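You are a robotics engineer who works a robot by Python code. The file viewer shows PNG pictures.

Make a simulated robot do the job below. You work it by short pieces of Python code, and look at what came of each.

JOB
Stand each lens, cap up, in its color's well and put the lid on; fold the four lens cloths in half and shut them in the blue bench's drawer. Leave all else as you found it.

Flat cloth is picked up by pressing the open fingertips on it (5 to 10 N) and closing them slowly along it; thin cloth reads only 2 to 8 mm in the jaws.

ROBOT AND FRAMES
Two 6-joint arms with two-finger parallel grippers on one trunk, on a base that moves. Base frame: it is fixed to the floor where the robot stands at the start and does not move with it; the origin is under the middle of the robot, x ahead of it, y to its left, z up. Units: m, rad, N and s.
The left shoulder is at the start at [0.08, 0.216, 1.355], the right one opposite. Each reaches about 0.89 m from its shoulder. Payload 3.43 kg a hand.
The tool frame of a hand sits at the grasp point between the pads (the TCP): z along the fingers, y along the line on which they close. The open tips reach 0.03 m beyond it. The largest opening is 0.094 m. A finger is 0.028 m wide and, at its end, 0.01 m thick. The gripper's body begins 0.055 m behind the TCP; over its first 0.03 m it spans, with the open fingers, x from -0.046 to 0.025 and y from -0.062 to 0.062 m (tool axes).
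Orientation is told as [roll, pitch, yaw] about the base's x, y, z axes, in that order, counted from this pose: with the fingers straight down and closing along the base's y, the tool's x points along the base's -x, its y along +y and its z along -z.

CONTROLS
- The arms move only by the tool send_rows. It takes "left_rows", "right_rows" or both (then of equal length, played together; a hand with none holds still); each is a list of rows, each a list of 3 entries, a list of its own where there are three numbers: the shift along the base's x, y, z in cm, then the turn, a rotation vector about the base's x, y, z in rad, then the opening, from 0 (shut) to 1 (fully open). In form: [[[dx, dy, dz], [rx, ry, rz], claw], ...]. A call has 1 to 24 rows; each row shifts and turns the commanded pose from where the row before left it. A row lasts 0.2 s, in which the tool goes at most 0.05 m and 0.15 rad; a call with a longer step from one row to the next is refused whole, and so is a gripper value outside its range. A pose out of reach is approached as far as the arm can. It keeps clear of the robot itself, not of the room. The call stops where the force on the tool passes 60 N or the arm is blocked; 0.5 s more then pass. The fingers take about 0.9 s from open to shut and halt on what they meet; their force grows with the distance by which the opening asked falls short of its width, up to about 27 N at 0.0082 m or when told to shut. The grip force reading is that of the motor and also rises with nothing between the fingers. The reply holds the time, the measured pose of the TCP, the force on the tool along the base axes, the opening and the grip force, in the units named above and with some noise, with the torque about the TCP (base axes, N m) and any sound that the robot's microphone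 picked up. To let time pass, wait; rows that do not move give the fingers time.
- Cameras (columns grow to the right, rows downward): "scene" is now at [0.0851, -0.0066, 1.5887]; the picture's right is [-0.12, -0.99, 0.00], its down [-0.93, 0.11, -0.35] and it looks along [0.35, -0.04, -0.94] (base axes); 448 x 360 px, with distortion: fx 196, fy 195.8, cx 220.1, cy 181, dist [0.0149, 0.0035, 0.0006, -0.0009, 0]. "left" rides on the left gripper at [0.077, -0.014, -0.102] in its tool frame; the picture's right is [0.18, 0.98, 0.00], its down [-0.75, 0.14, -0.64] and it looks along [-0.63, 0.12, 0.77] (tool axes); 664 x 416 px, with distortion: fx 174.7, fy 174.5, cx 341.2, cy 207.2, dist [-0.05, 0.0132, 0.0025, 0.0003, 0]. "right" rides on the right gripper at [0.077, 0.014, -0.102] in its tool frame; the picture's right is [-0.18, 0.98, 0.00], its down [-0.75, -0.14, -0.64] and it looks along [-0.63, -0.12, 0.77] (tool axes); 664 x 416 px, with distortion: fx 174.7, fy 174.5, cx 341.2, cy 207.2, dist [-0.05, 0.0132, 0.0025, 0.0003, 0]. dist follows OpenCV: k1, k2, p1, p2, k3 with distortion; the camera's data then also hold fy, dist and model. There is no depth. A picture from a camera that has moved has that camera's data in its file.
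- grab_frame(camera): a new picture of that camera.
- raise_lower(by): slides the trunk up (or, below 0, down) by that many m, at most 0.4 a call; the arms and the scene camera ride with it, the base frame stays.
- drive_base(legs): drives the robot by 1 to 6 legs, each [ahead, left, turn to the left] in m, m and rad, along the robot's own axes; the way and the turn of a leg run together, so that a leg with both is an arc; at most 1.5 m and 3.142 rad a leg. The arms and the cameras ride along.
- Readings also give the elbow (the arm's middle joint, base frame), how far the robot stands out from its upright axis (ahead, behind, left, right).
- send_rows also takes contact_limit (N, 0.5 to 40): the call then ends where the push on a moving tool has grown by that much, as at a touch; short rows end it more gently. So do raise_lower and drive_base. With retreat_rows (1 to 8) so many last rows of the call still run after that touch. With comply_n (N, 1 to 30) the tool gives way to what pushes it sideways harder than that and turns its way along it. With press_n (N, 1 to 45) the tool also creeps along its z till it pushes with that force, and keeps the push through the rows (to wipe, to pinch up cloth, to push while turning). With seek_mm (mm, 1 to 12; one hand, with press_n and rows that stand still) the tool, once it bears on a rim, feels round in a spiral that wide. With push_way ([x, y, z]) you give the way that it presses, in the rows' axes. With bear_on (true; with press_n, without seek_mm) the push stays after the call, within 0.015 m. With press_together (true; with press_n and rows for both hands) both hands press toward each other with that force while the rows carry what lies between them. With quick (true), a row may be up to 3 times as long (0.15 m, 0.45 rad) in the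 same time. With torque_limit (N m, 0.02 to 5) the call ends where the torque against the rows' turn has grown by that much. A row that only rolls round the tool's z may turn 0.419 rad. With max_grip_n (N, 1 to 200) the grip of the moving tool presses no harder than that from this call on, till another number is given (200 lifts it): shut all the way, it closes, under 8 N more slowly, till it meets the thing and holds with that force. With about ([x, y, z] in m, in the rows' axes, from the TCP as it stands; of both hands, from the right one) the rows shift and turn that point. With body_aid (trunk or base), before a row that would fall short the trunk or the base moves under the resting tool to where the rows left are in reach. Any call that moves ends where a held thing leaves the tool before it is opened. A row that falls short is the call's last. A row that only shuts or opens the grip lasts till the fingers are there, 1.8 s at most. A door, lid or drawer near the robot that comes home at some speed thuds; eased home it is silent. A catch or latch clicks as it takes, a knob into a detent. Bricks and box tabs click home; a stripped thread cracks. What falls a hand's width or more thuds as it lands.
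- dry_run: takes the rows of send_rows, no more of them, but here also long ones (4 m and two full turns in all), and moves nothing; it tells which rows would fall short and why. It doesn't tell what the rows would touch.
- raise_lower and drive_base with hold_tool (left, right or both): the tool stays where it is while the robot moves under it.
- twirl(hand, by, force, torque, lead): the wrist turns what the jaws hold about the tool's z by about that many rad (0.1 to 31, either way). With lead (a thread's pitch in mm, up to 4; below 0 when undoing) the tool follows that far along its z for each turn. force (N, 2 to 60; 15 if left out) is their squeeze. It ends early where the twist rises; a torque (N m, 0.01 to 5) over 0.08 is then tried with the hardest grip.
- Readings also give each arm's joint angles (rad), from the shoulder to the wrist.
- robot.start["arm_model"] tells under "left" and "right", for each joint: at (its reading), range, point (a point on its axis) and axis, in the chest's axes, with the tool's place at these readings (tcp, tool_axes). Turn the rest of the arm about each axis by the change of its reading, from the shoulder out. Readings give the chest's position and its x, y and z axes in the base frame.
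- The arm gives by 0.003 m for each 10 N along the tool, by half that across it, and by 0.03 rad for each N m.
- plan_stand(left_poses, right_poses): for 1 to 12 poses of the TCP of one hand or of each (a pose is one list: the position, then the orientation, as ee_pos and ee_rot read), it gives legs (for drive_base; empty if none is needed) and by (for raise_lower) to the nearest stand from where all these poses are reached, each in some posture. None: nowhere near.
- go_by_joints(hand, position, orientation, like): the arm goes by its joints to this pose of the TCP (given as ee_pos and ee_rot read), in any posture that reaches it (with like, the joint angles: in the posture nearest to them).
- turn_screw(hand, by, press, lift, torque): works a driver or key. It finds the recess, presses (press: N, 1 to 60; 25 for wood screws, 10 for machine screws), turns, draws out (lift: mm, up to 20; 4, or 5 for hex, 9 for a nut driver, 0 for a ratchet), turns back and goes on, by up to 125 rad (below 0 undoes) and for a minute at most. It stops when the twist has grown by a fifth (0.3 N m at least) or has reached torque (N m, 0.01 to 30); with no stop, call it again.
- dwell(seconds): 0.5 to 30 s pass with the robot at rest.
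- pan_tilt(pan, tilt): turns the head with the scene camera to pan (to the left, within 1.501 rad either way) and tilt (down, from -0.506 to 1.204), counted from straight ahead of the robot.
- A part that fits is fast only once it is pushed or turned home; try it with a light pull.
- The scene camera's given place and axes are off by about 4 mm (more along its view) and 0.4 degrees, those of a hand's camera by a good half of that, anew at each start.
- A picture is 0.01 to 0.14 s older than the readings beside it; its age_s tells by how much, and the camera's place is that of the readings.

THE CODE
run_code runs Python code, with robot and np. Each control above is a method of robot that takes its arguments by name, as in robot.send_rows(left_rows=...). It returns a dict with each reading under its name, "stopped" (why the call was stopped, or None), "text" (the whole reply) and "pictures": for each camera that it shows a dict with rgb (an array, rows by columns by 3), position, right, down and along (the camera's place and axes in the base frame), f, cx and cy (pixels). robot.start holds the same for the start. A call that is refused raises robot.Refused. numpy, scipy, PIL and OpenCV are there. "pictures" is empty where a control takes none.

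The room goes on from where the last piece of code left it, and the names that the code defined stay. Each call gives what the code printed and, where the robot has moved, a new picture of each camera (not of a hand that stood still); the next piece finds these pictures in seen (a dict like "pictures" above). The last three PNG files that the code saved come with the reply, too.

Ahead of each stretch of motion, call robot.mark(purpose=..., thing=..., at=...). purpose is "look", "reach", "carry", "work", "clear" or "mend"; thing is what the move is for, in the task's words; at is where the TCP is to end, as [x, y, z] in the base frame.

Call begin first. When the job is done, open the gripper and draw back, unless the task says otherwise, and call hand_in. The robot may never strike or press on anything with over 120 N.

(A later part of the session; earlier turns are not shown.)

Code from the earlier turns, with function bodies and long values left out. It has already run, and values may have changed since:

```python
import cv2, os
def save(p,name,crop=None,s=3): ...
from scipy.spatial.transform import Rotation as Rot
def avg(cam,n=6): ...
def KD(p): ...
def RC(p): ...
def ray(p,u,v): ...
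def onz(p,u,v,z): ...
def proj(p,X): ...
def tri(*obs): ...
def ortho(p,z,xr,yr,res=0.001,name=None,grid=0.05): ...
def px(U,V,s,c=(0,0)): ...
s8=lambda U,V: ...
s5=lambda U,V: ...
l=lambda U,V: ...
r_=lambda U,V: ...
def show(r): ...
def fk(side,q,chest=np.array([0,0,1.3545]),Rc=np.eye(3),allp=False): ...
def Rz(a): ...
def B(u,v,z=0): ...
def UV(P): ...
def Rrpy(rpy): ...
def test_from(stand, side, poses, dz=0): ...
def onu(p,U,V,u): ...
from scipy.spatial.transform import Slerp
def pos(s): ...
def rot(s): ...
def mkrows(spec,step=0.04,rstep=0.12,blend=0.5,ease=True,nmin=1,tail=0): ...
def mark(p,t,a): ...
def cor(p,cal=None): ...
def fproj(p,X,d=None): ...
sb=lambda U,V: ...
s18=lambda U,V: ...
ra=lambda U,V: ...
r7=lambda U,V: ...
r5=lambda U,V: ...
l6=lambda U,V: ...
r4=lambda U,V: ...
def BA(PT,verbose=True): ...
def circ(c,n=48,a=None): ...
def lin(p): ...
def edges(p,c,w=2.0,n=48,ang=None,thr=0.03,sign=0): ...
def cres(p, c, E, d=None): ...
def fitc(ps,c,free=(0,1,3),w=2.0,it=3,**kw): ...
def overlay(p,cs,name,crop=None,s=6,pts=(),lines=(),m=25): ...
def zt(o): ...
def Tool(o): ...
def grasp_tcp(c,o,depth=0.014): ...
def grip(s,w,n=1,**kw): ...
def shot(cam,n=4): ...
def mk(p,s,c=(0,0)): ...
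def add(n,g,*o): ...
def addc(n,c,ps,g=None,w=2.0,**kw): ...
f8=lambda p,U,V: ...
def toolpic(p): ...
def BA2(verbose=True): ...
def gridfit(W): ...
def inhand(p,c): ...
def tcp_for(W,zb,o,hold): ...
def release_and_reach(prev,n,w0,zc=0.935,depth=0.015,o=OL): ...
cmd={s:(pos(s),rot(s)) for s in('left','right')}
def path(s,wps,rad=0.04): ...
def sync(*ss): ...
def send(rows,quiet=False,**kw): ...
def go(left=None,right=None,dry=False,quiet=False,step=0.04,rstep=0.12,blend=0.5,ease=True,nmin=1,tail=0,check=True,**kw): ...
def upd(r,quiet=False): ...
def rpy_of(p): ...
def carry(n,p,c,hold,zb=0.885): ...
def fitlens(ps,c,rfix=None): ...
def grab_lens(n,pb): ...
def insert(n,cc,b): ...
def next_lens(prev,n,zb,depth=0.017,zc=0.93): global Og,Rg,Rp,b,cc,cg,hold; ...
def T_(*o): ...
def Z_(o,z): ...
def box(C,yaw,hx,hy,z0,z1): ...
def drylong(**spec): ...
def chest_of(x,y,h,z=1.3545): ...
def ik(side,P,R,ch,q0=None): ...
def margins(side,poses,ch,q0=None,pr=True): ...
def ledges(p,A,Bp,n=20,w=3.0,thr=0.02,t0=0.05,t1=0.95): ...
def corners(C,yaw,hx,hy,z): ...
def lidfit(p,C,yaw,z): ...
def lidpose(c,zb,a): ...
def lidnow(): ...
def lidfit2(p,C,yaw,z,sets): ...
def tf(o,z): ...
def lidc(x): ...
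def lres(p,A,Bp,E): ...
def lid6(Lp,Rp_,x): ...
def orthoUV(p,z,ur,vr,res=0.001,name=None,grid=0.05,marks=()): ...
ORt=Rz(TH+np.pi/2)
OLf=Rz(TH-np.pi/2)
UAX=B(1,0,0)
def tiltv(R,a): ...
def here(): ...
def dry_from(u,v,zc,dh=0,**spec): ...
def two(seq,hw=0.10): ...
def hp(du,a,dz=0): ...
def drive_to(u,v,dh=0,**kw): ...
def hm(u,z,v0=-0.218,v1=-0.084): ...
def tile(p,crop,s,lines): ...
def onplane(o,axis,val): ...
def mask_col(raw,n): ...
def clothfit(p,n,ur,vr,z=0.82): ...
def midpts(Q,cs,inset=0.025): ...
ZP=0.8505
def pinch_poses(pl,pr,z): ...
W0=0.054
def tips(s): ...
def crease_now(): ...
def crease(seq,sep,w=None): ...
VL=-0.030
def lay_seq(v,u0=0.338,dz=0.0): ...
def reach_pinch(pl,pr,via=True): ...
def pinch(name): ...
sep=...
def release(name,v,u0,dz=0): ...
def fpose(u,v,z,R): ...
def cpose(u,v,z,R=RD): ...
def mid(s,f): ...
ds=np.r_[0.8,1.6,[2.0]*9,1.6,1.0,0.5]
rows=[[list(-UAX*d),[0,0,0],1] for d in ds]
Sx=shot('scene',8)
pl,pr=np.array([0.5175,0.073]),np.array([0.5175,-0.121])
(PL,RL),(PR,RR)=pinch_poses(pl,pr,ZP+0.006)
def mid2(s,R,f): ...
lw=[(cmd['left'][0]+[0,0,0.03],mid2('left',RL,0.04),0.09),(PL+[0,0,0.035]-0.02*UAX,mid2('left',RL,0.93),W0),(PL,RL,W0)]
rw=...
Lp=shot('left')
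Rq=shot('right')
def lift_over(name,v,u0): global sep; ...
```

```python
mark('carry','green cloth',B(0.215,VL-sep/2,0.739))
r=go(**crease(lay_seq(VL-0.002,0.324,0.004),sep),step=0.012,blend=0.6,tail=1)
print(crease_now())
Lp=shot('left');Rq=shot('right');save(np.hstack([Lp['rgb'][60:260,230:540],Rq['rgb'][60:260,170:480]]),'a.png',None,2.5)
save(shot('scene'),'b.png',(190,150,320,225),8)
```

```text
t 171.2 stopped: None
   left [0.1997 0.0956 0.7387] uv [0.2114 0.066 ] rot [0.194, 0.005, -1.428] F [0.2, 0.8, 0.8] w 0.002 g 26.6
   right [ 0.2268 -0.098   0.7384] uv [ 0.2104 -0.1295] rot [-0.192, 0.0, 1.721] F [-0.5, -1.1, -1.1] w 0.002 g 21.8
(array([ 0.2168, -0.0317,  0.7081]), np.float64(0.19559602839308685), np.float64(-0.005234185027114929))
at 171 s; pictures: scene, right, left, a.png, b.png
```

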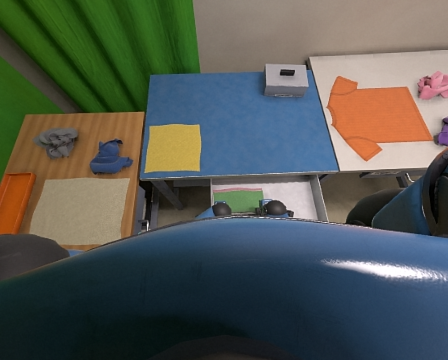

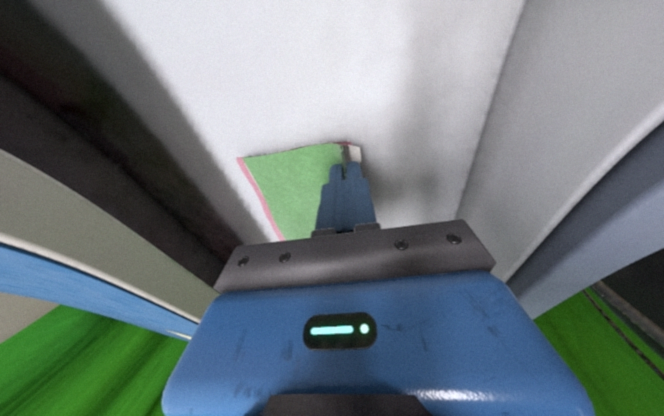

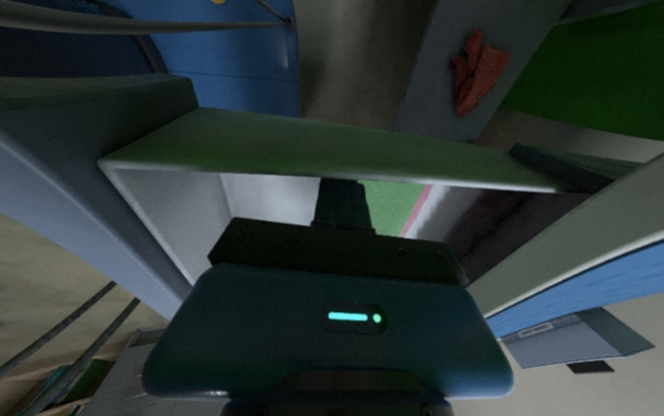

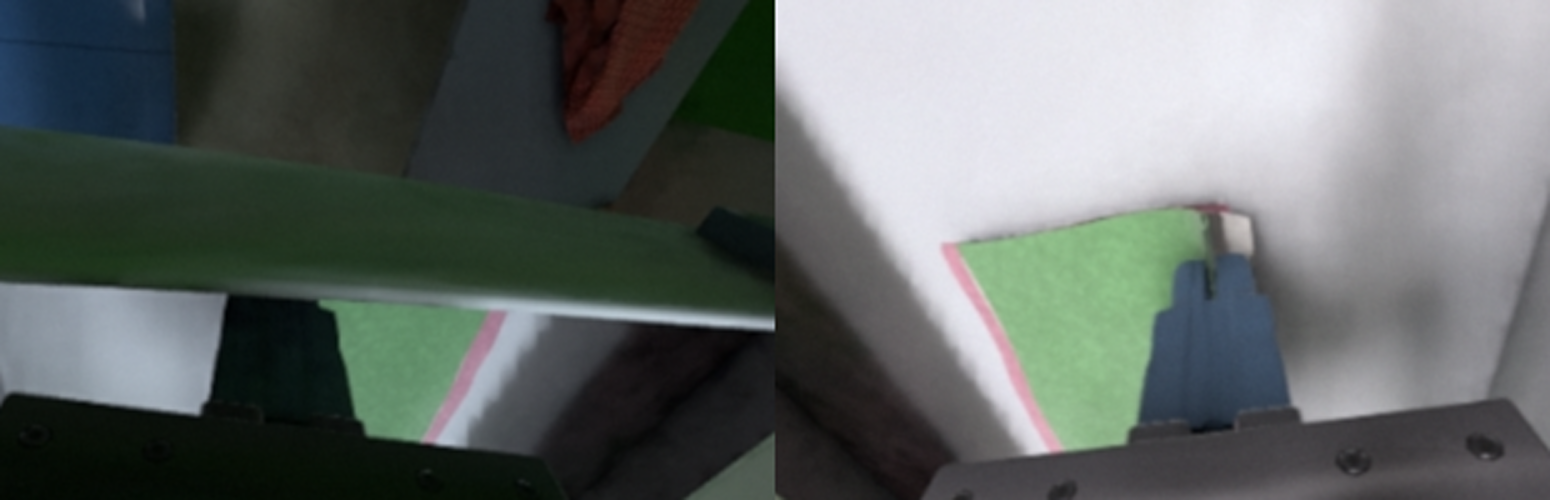

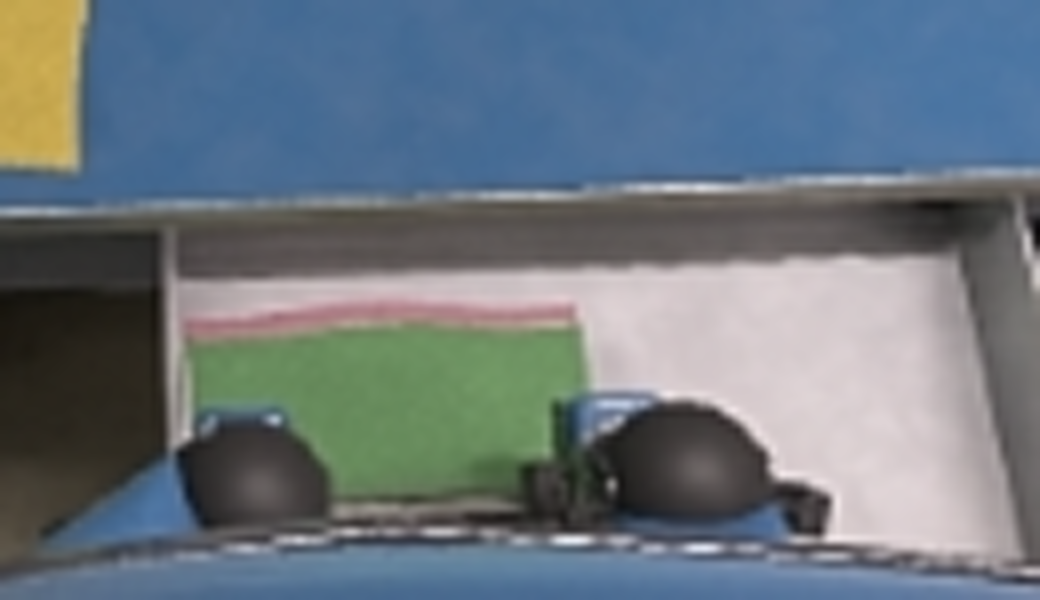

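```python
Rq=release('green',VL-0.002,0.324,0.004)
Sx=shot('scene',8)
cs,Q=clothfit(Sx,'yellow',(0.372,0.68),(0.12,0.412));pl,pr,ang=midpts(Q,cs,0.025);print(pl,pr,ang)
if abs(pl[0]-0.517)<0.006 and abs(pr[0]-0.517)<0.006:
    pl,pr=np.array([0.5165,0.367]),np.array([0.517,0.17])
    mark('reach','yellow cloth',B(pr[0],pr[1],ZP))
    reach_pinch(pl,pr)
    Lp=shot('left');Rq=shot('right')
    a=orthoUV(Lp,0.82,(0.35,0.7),(0.25,0.45),0.0005,'a.png',marks=[pl,pr]);orthoUV(Rq,0.82,(0.35,0.7),(0.1,0.3),0.0005,'b.png',marks=[pl,pr]);
```

```text
t 172.0 stopped: None
   left [0.1997 0.0956 0.7384] uv [0.2114 0.066 ] rot [0.194, 0.005, -1.428] F [0.2, 1.0, 0.8] w 0.016 g 0.0
   right [ 0.2268 -0.098   0.7382] uv [ 0.2104 -0.1295] rot [-0.192, 0.0, 1.721] F [-0.6, -1.4, -1.1] w 0.016 g 0.1
t 174.2 stopped: None
   left [0.2326 0.1002 0.8703] uv [0.2446 0.0658] rot [0.143, 0.003, -1.428] F [-0.1, 1.3, -0.4] w 0.016 g 0.1
   right [ 0.2604 -0.0936  0.8699] uv [ 0.2443 -0.13  ] rot [-0.145, 0.005, 1.723] F [-0.1, 0.4, -2.8] w 0.016 g 0.1
yellow {'NL': [0.398, 0.395], 'NR': [0.393, 0.157], 'FR': [0.632, 0.155], 'FL': [0.635, 0.388]} area 0.0583
  length 0.24123696689856272
  length 0.2430668515813438
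[0.5165 0.368 ] [0.5146 0.1713] -0.01698350491161659
t 177.1 stopped: None
   left [0.458  0.4379 0.8559] uv [0.5161 0.3676] rot [-0.009, 0.005, -1.428] F [-0.1, 0.6, 0.1] w 0.0523 g 0.1
   right [0.4867 0.2423 0.8555] uv [0.5164 0.1699] rot [0.007, 0.007, 1.721] F [0.3, -0.2, -0.6] w 0.0526 g 0.0
at 177 s; pictures: scene, right, left, c.png, a.png, b.png
```

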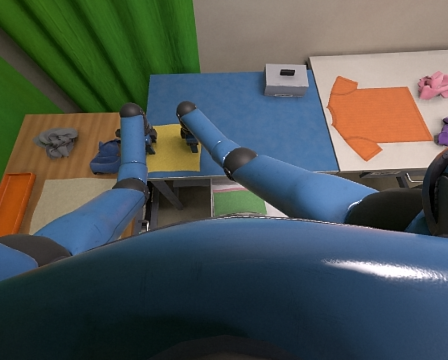

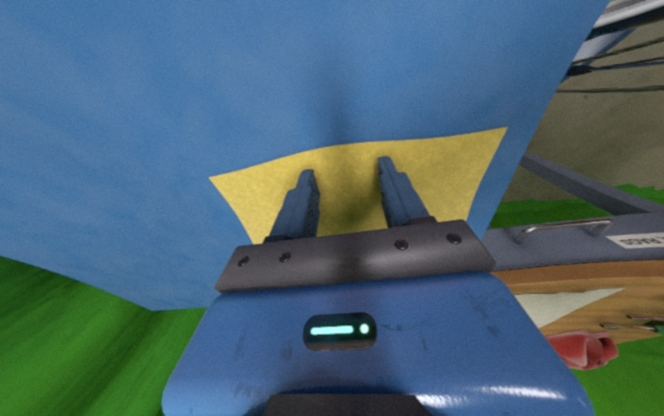

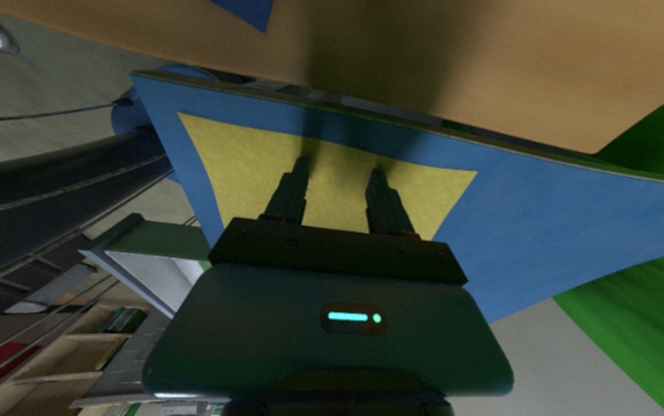

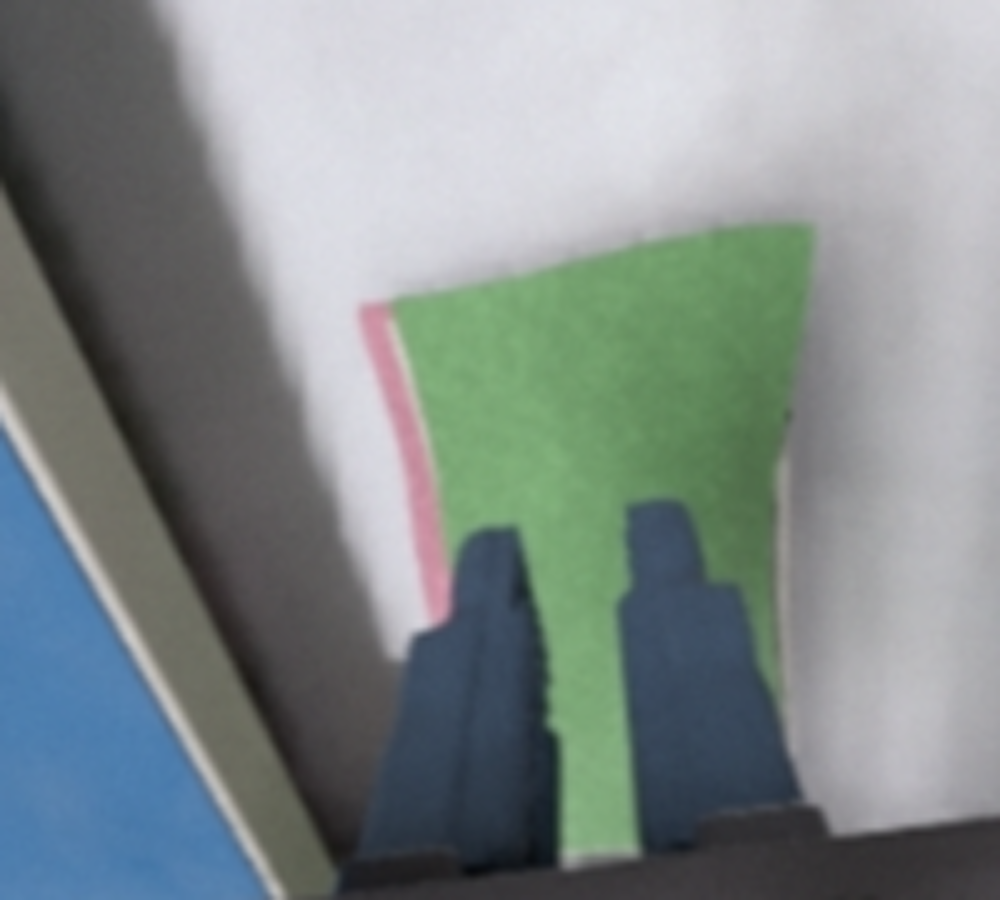

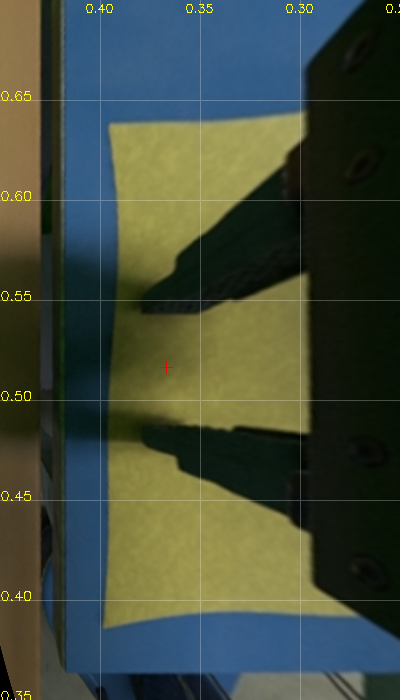

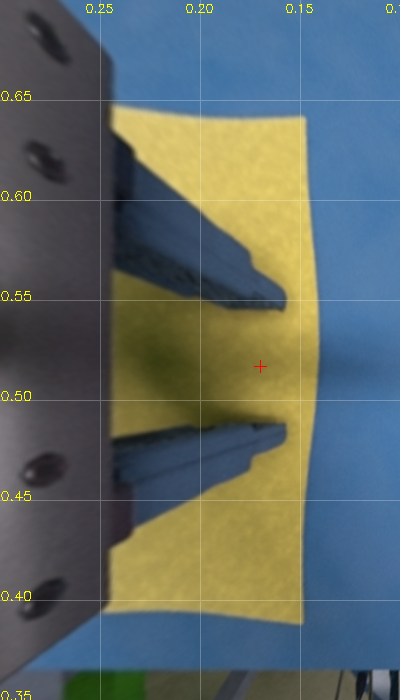

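```python
if pinch('yellow'): lift_over('yellow',VL-0.002,0.324)
```

```text
t 178.3 stopped: None
   left [0.4572 0.4378 0.8512] uv [0.5153 0.3677] rot [-0.002, 0.005, -1.426] F [-2.2, -0.6, 7.7] w 0.0542 g 0.1
   right [0.4869 0.2425 0.8513] uv [0.5167 0.1701] rot [0.0, 0.007, 1.721] F [2.4, -1.0, 7.3] w 0.0523 g 0.1
t 182.5 stopped: None
   left [0.4589 0.4379 0.8512] uv [0.517  0.3675] rot [0.002, 0.007, -1.426] F [1.6, -0.8, 8.1] w 0.002 g 24.4
   right [0.487  0.2426 0.8514] uv [0.5168 0.1702] rot [0.003, 0.0, 1.717] F [1.8, 1.5, 7.0] w 0.002 g 27.7
[0.5169 0.269  0.8203] 0.19752865818866255 -0.0018821149699233646
t 188.0 stopped: None
   left [0.3041 0.1117 0.845 ] uv [0.317  0.0669] rot [0.174, -0.003, -1.428] F [-0.2, 0.0, 1.1] w 0.002 g 23.7
   right [ 0.3336 -0.0841  0.8461] uv [ 0.3181 -0.1311] rot [-0.182, 0.004, 1.716] F [1.1, 1.1, -0.5] w 0.002 g 27.0
at 189 s; pictures: scene, right, left, a.png, b.png
```

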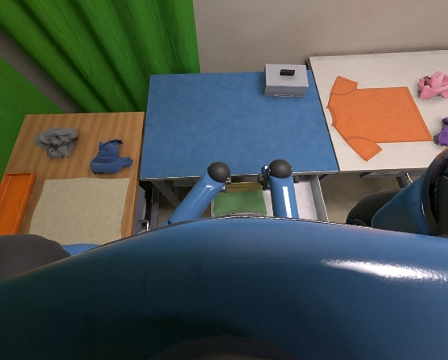

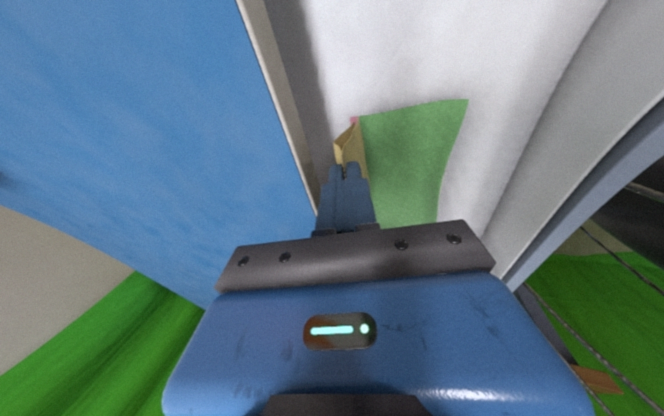

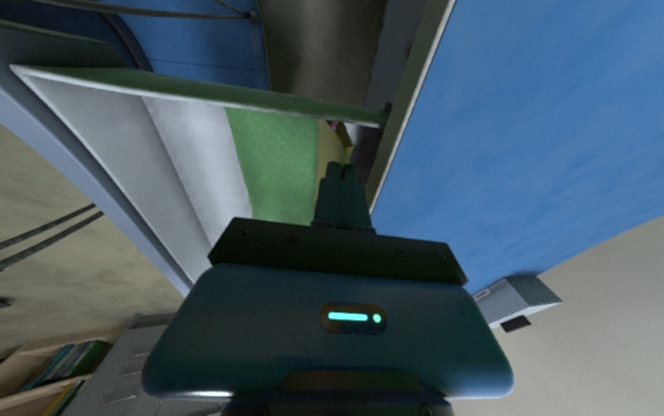

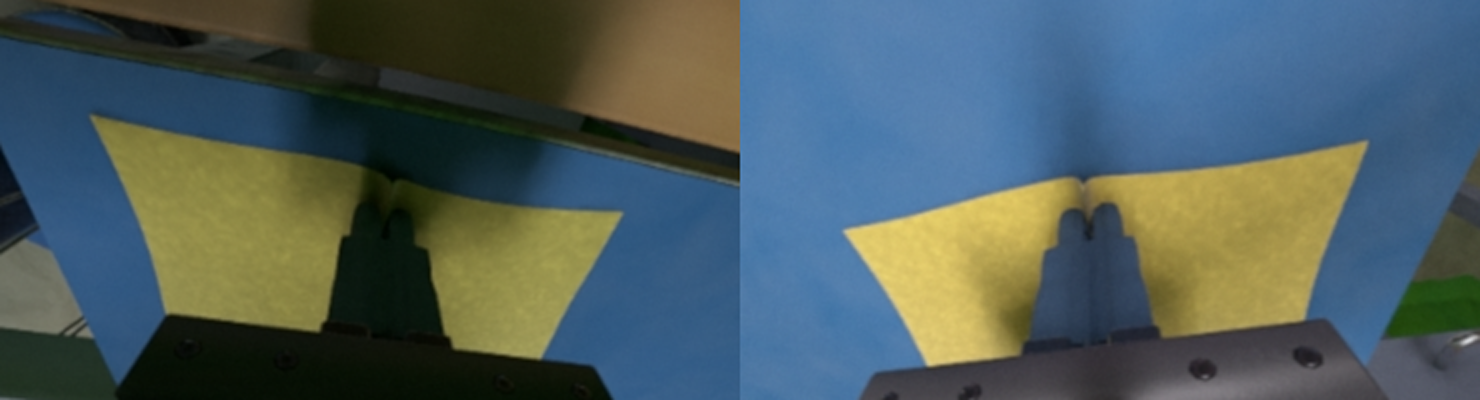

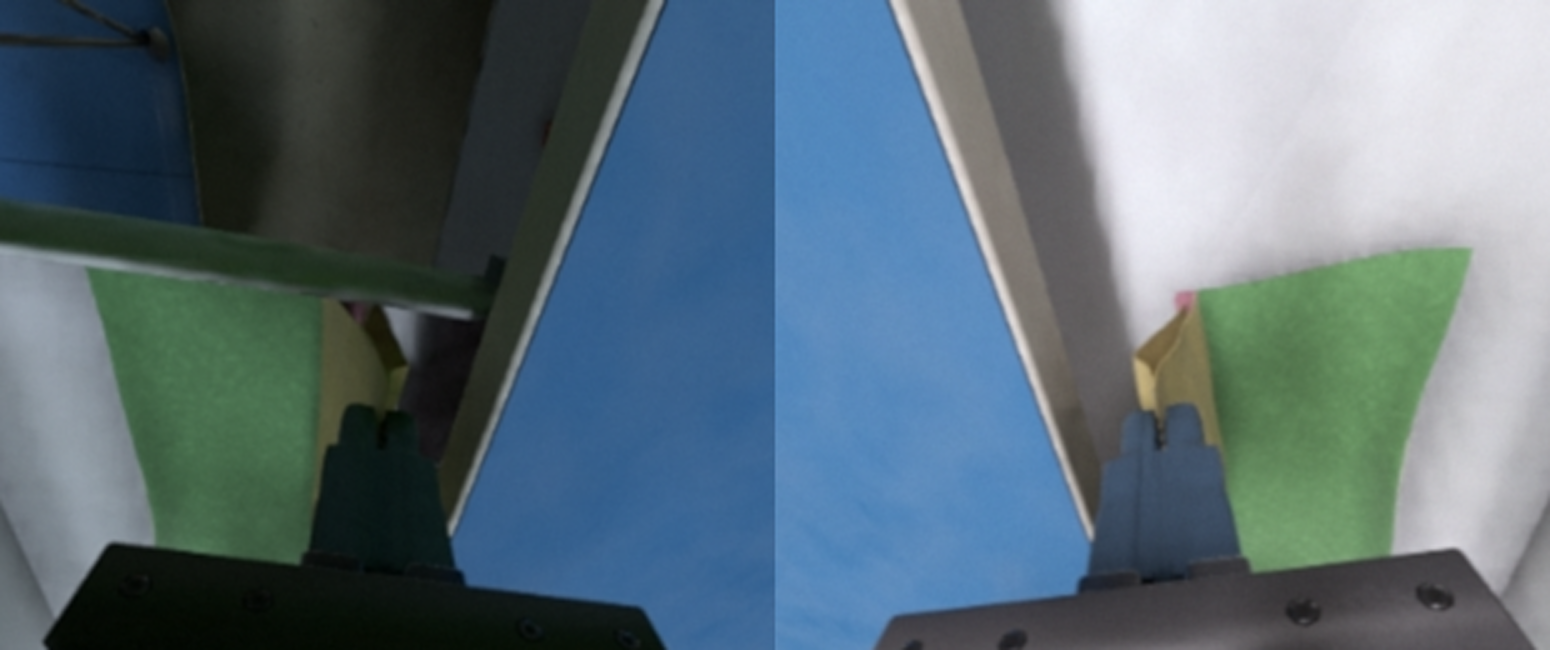

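```python
mark('carry','yellow cloth',B(0.215,VL-sep/2,0.743))
r=go(**crease(lay_seq(VL-0.002,0.322,0.009),sep),step=0.012,blend=0.6,tail=1)
print(crease_now())
Lp=shot('left');Rq=shot('right');save(np.hstack([Lp['rgb'][60:260,230:540],Rq['rgb'][60:260,170:480]]),'a.png',None,2.5)
save(shot('scene'),'b.png',(190,150,320,225),8)
# options for shutting the drawer from this stand
def push(du,a,v=-0.151,dz=0,R0_=ORt): R=tiltv(R0_,a);return (B(0.326-du,v,0.7365)-0.018*zt(R)+[0,0,dz],R,0.03)
up=crease([(0.2,VL,0.84,0.12,0)],sep,0.016)
for a in(0.0,-0.15):
    print(a);drylong(right=[up['right'][0],push(0.279,a,dz=0.1),push(0.279,a),push(0.2,0.1),push(0.1,0.25),push(-0.005,0.33)])
```

```text
t 191.8 stopped: None
   left [0.1964 0.0961 0.7426] uv [0.2082 0.0669] rot [0.194, -0.002, -1.426] F [0.9, -1.0, 0.5] w 0.002 g 24.1
   right [ 0.2261 -0.0998  0.7433] uv [ 0.2094 -0.1312] rot [-0.197, 0.002, 1.716] F [1.1, -1.1, -1.9] w 0.002 g 27.1
(array([ 0.2148, -0.0322,  0.7125]), np.float64(0.19813661819888614), np.float64(0.006922774122968806))
0.0
right hand would fall short: row 2, 3, 4, 5 (row 2: the arm would meet the robot's body; short by 0.062 m and 0.052 rad; another posture of the arm reaches the last pose; with body_aid the robot looks for a place from which the rows are in reach)
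-0.15
right hand would fall short: row 2, 3, 4, 5 (row 2: the arm would meet the robot's body; short by 0.05 m and 0.087 rad; another posture of the arm reaches the last pose; with body_aid the robot looks for a place from which the rows are in reach)
at 192 s; pictures: scene, right, left, a.png, b.png
```

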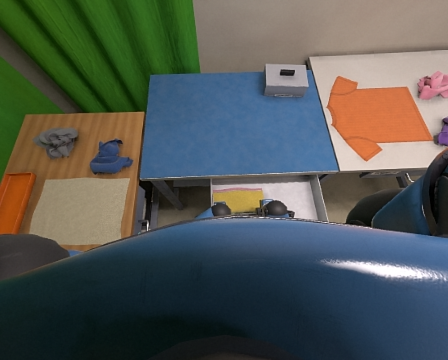

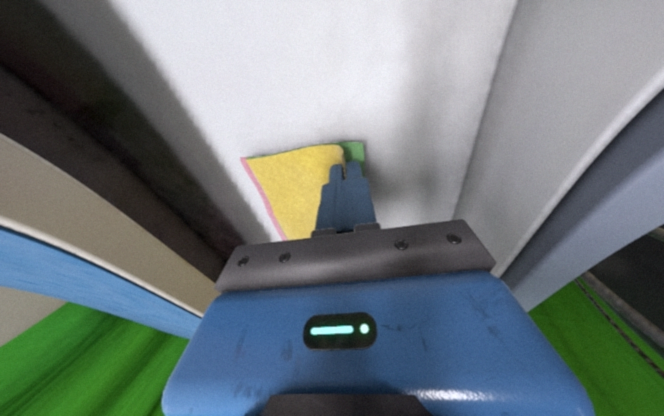

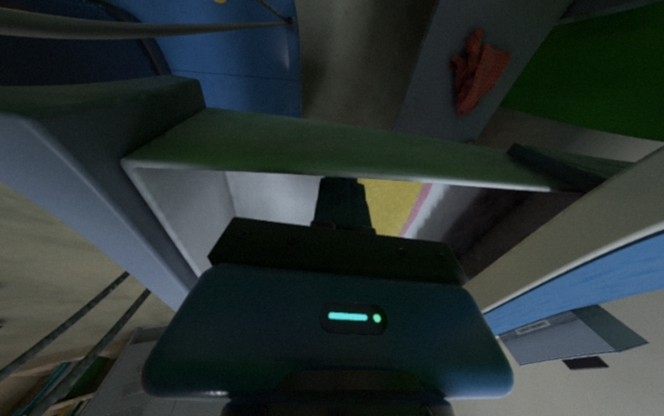

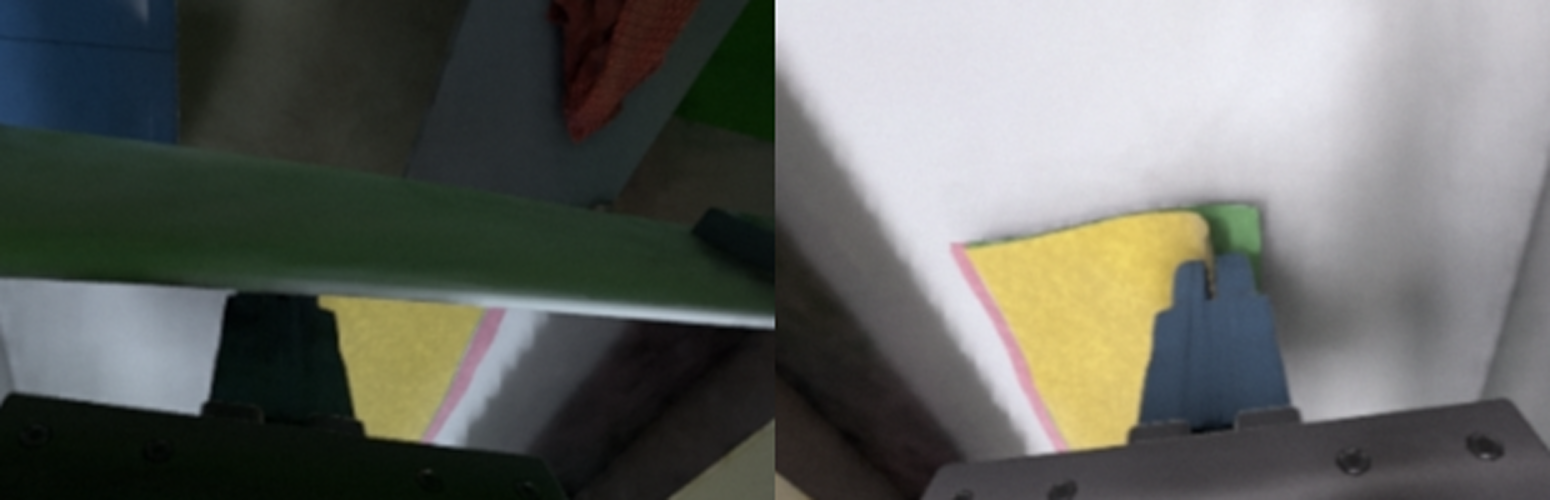

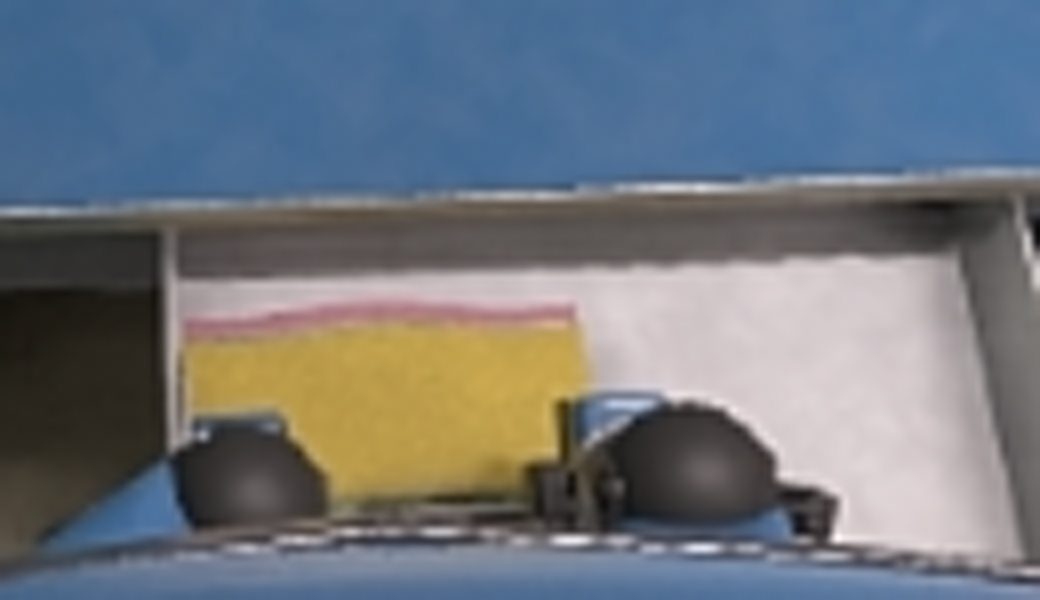

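```python
Rq=release('yellow',VL-0.002,0.322,0.009)
Lp=shot('left');save(Lp,'a.png',(230,60,450,240),5)
print(dry_from(-0.11,0.0,1.405,right=[(B(0.18,-0.2,0.87),ORt),push(0.279,0.03,dz=0.09),push(0.279,0.03),push(0.2,0.12),push(0.1,0.25),push(-0.005,0.33),push(0.02,0.33,dz=0.1)],left=[(B(0.19,0.0,0.87),OLf)]+[(B(0.22,0.19,0.9),tiltv(OLf,0.15))]*6))
```

```text
t 192.6 stopped: None
   left [0.1964 0.0962 0.7423] uv [0.2082 0.067 ] rot [0.194, -0.002, -1.426] F [0.8, -0.6, 0.5] w 0.016 g 0.0
   right [ 0.2262 -0.0998  0.7431] uv [ 0.2095 -0.1312] rot [-0.195, 0.002, 1.716] F [1.3, -1.4, -2.0] w 0.016 g 0.2
t 194.9 stopped: None
   left [0.232  0.1007 0.8687] uv [0.244  0.0664] rot [0.14, -0.004, -1.426] F [-0.8, -0.4, 0.2] w 0.016 g 0.1
   right [ 0.2605 -0.0948  0.8697] uv [ 0.2442 -0.1312] rot [-0.148, 0.0, 1.716] F [1.6, -0.2, -1.4] w 0.016 g 0.0
every row is in reach
at 195 s; pictures: scene, right, left, c.png, a.png
```

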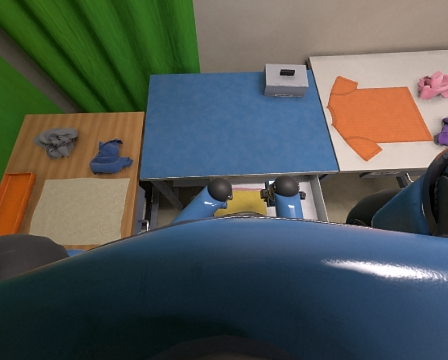

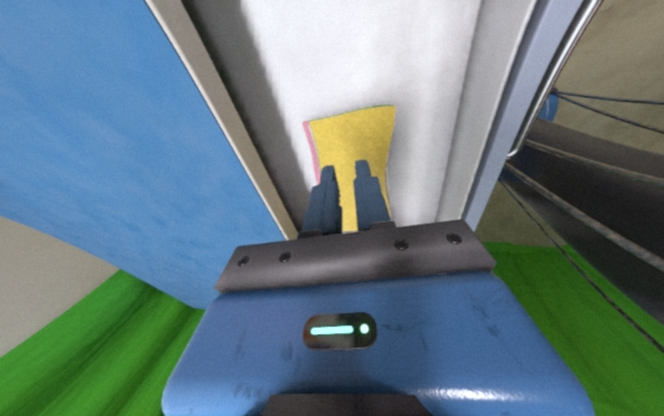

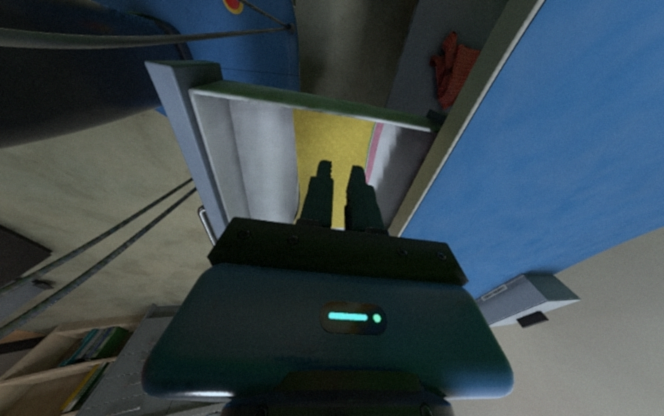

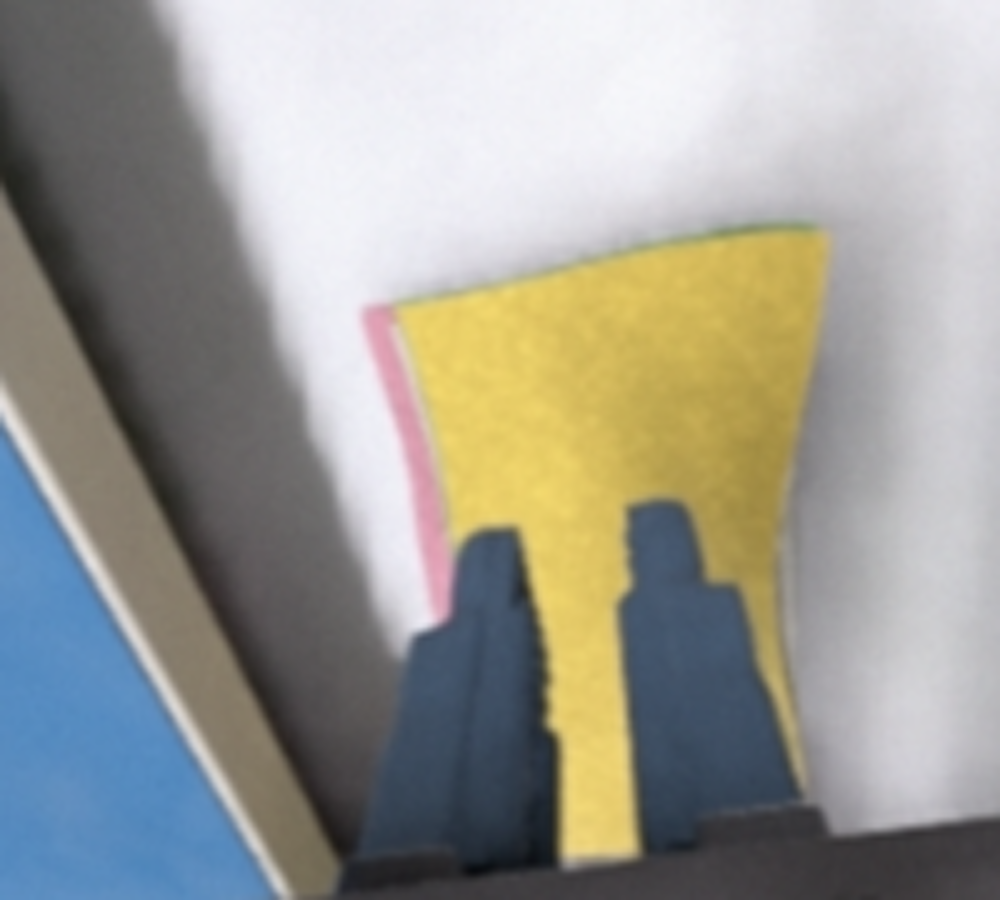

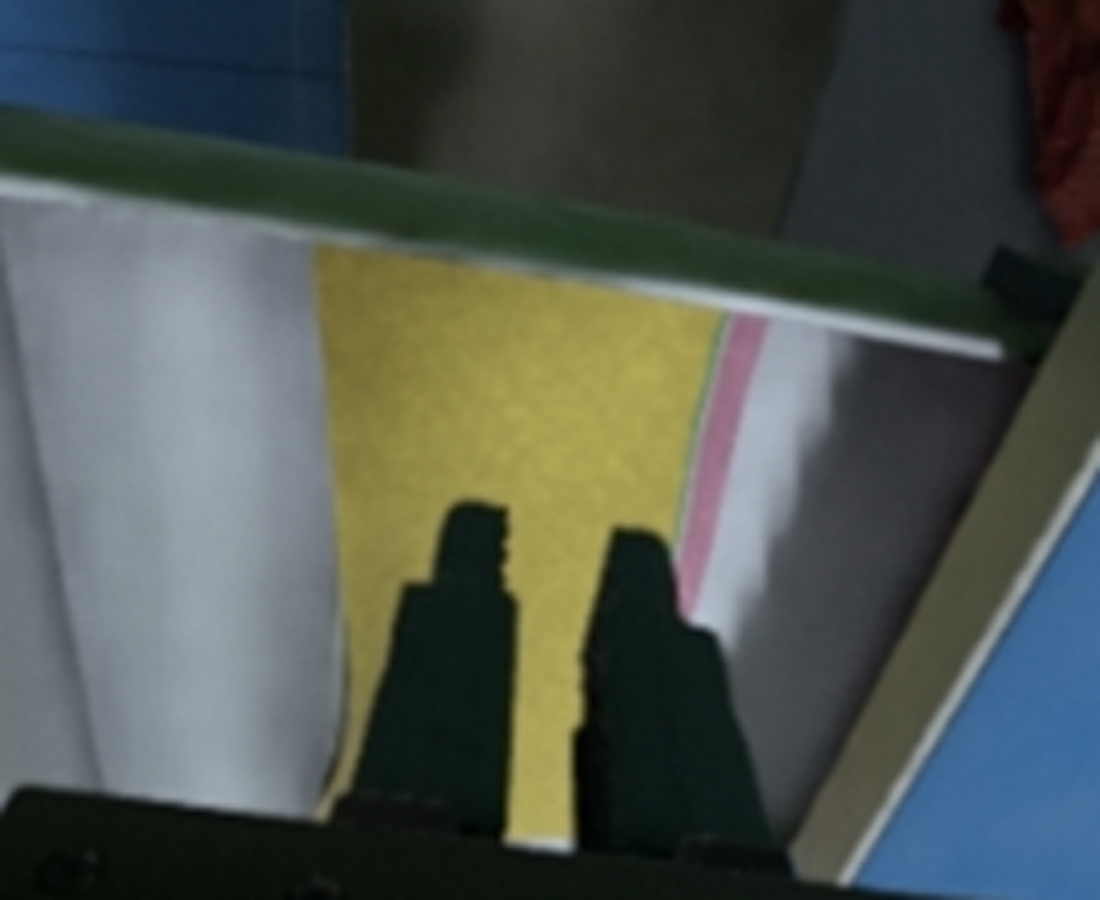

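```python
mark('reach','drawer',push(0.279,0.03)[0])
drive_to(-0.11,0.0,0.0)
w=push(0.279,0.03,dz=0.075)
go(right=[(w[0]+[0,0,0.03]+0.02*UAX,w[1],0.034),(w[0],w[1],0.034)],left=[(B(0.21,0.13,0.89),tiltv(OLf,0.15),0.06),(B(0.22,0.19,0.9),tiltv(OLf,0.15),0.094)],step=0.035)
Sx=shot('scene',10);Rq=shot('right');Lp=shot('left')
orthoUV(Sx,0.705,(0.1,0.4),(-0.22,0.16),0.0004,'a.png')
overlay(Rq,[],'b.png',(60,0,460,300),3.3,lines=hm(0.047,0.7365)[:1])
save(Lp,'c.png',(200,100,500,260),5)
```

```text
base [-0.108  -0.001   1.4047] dh 0.00373782881310597 stopped None t 196.8
t 199.3 stopped: None
   left [0.1907 0.2204 0.9   ] uv [0.2204 0.1908] rot [0.148, -0.004, -1.428] F [-1.0, -1.1, 0.4] w 0.094 g 0.0
   right [ 0.0675 -0.1427  0.8291] uv [ 0.0463 -0.1509] rot [-0.031, 0.0, 1.717] F [1.4, -0.6, 0.2] w 0.0351 g 0.1
b.png crop (60, 0, 460, 300) s 3.3
at 199 s; pictures: scene, right, left, a.png, b.png, c.png
```

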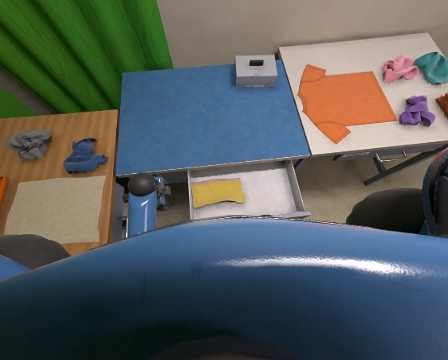

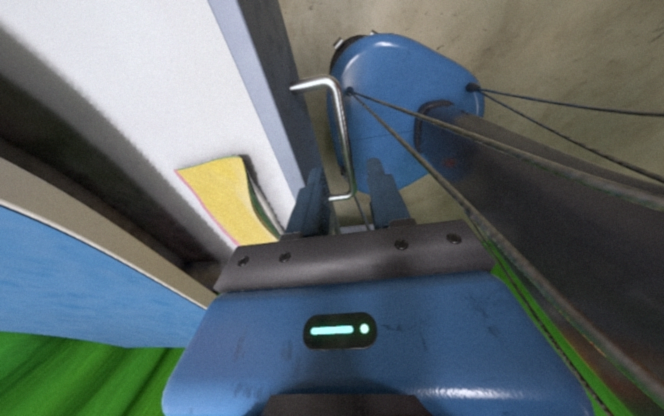

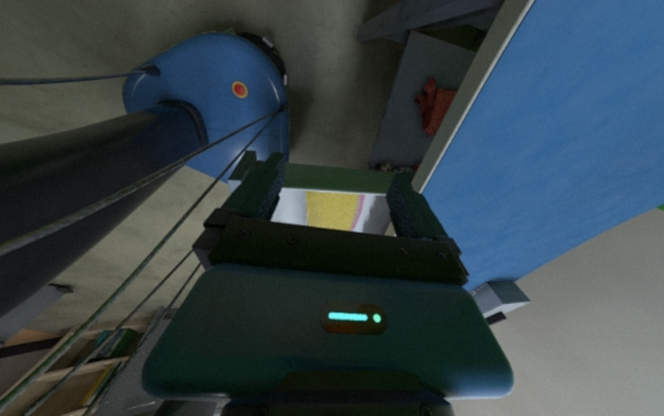

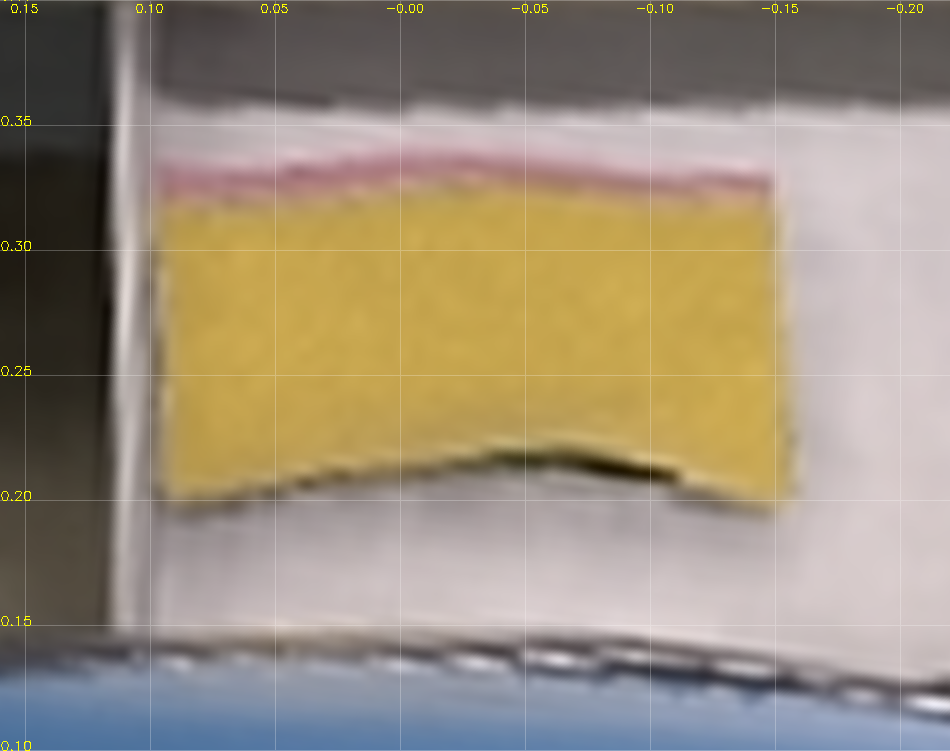

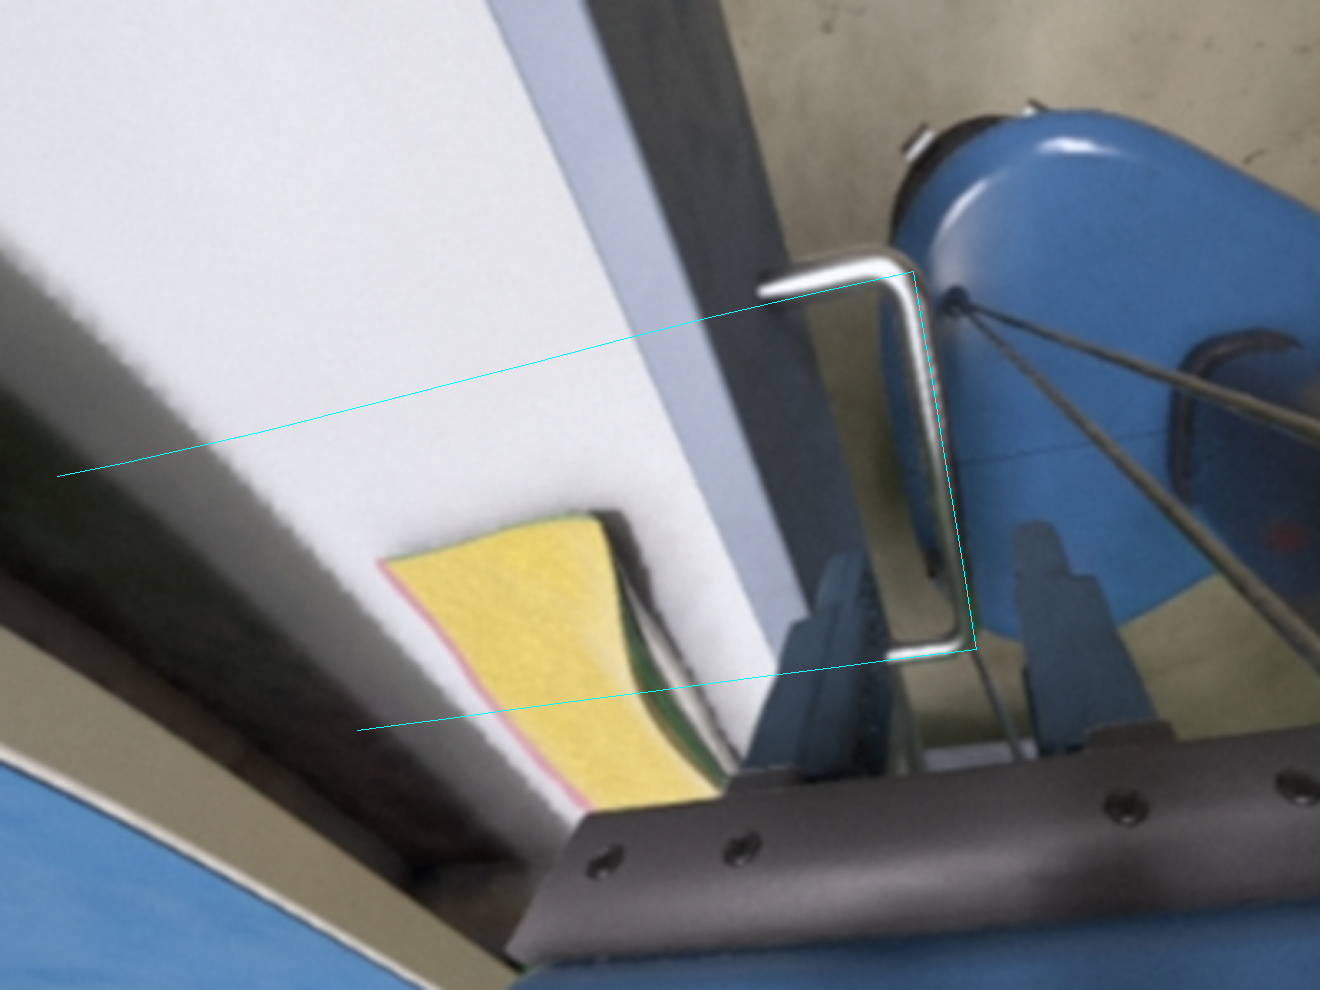

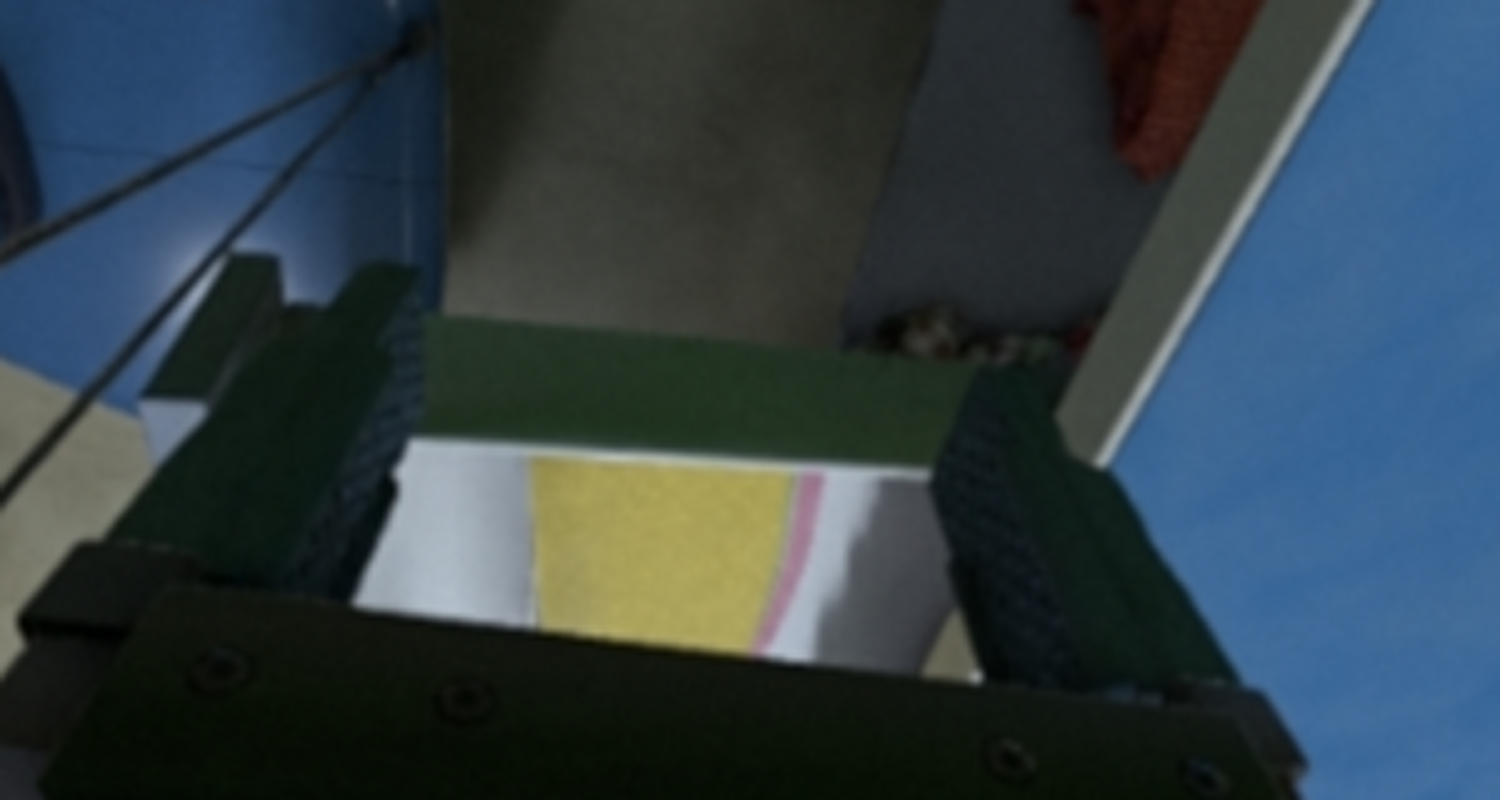

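```python
save(Rq,'a.png',(165,140,300,255),10)
# yellow crease curve: intersect right-camera silhouette with the scene camera's
def yedge(p,roi):
    m=mask_col(cv2.resize(p['rgb'],None,fx=6,fy=6,interpolation=cv2.INTER_CUBIC),'yellow');mm=np.zeros_like(m);x0,y0,x1,y1=[6*a for a in roi];mm[y0:y1,x0:x1]=m[y0:y1,x0:x1]
    cn=max(cv2.findContours(mm,cv2.RETR_EXTERNAL,cv2.CHAIN_APPROX_NONE)[0],key=cv2.contourArea)[:,0];return (cn+.5)/6-.5
Es=yedge(Sx,(185,170,255,215))
rb=mk(Rq,3.3,(60,0))
for U,V in((601,522),(612,570),(622,630),(636,690),(665,735),(700,772)):
    best=[]
    for z in np.arange(0.69,0.76,0.001):
        X=Z_(rb(U,V),z);q=fproj(Sx,X)[0];col=Es[abs(Es[:,0]-q[0])<0.4]
        if len(col): best.append((abs(col[:,1].max()-q[1]),UV(X)))
    b=min(best,key=lambda t:t[0]);print(U,V,round(b[0],2),b[1])
```

```text
601 522 0.08 [ 0.2021 -0.1527  0.701 ]
612 570 0.04 [ 0.1983 -0.1363  0.716 ]
622 630 0.02 [ 0.2039 -0.1107  0.724 ]
636 690 0.01 [ 0.2097 -0.0815  0.731 ]
665 735 0.01 [ 0.2127 -0.0484  0.728 ]
700 772 0.03 [ 0.2077 -0.0176  0.727 ]
at 199 s; pictures: a.png
```

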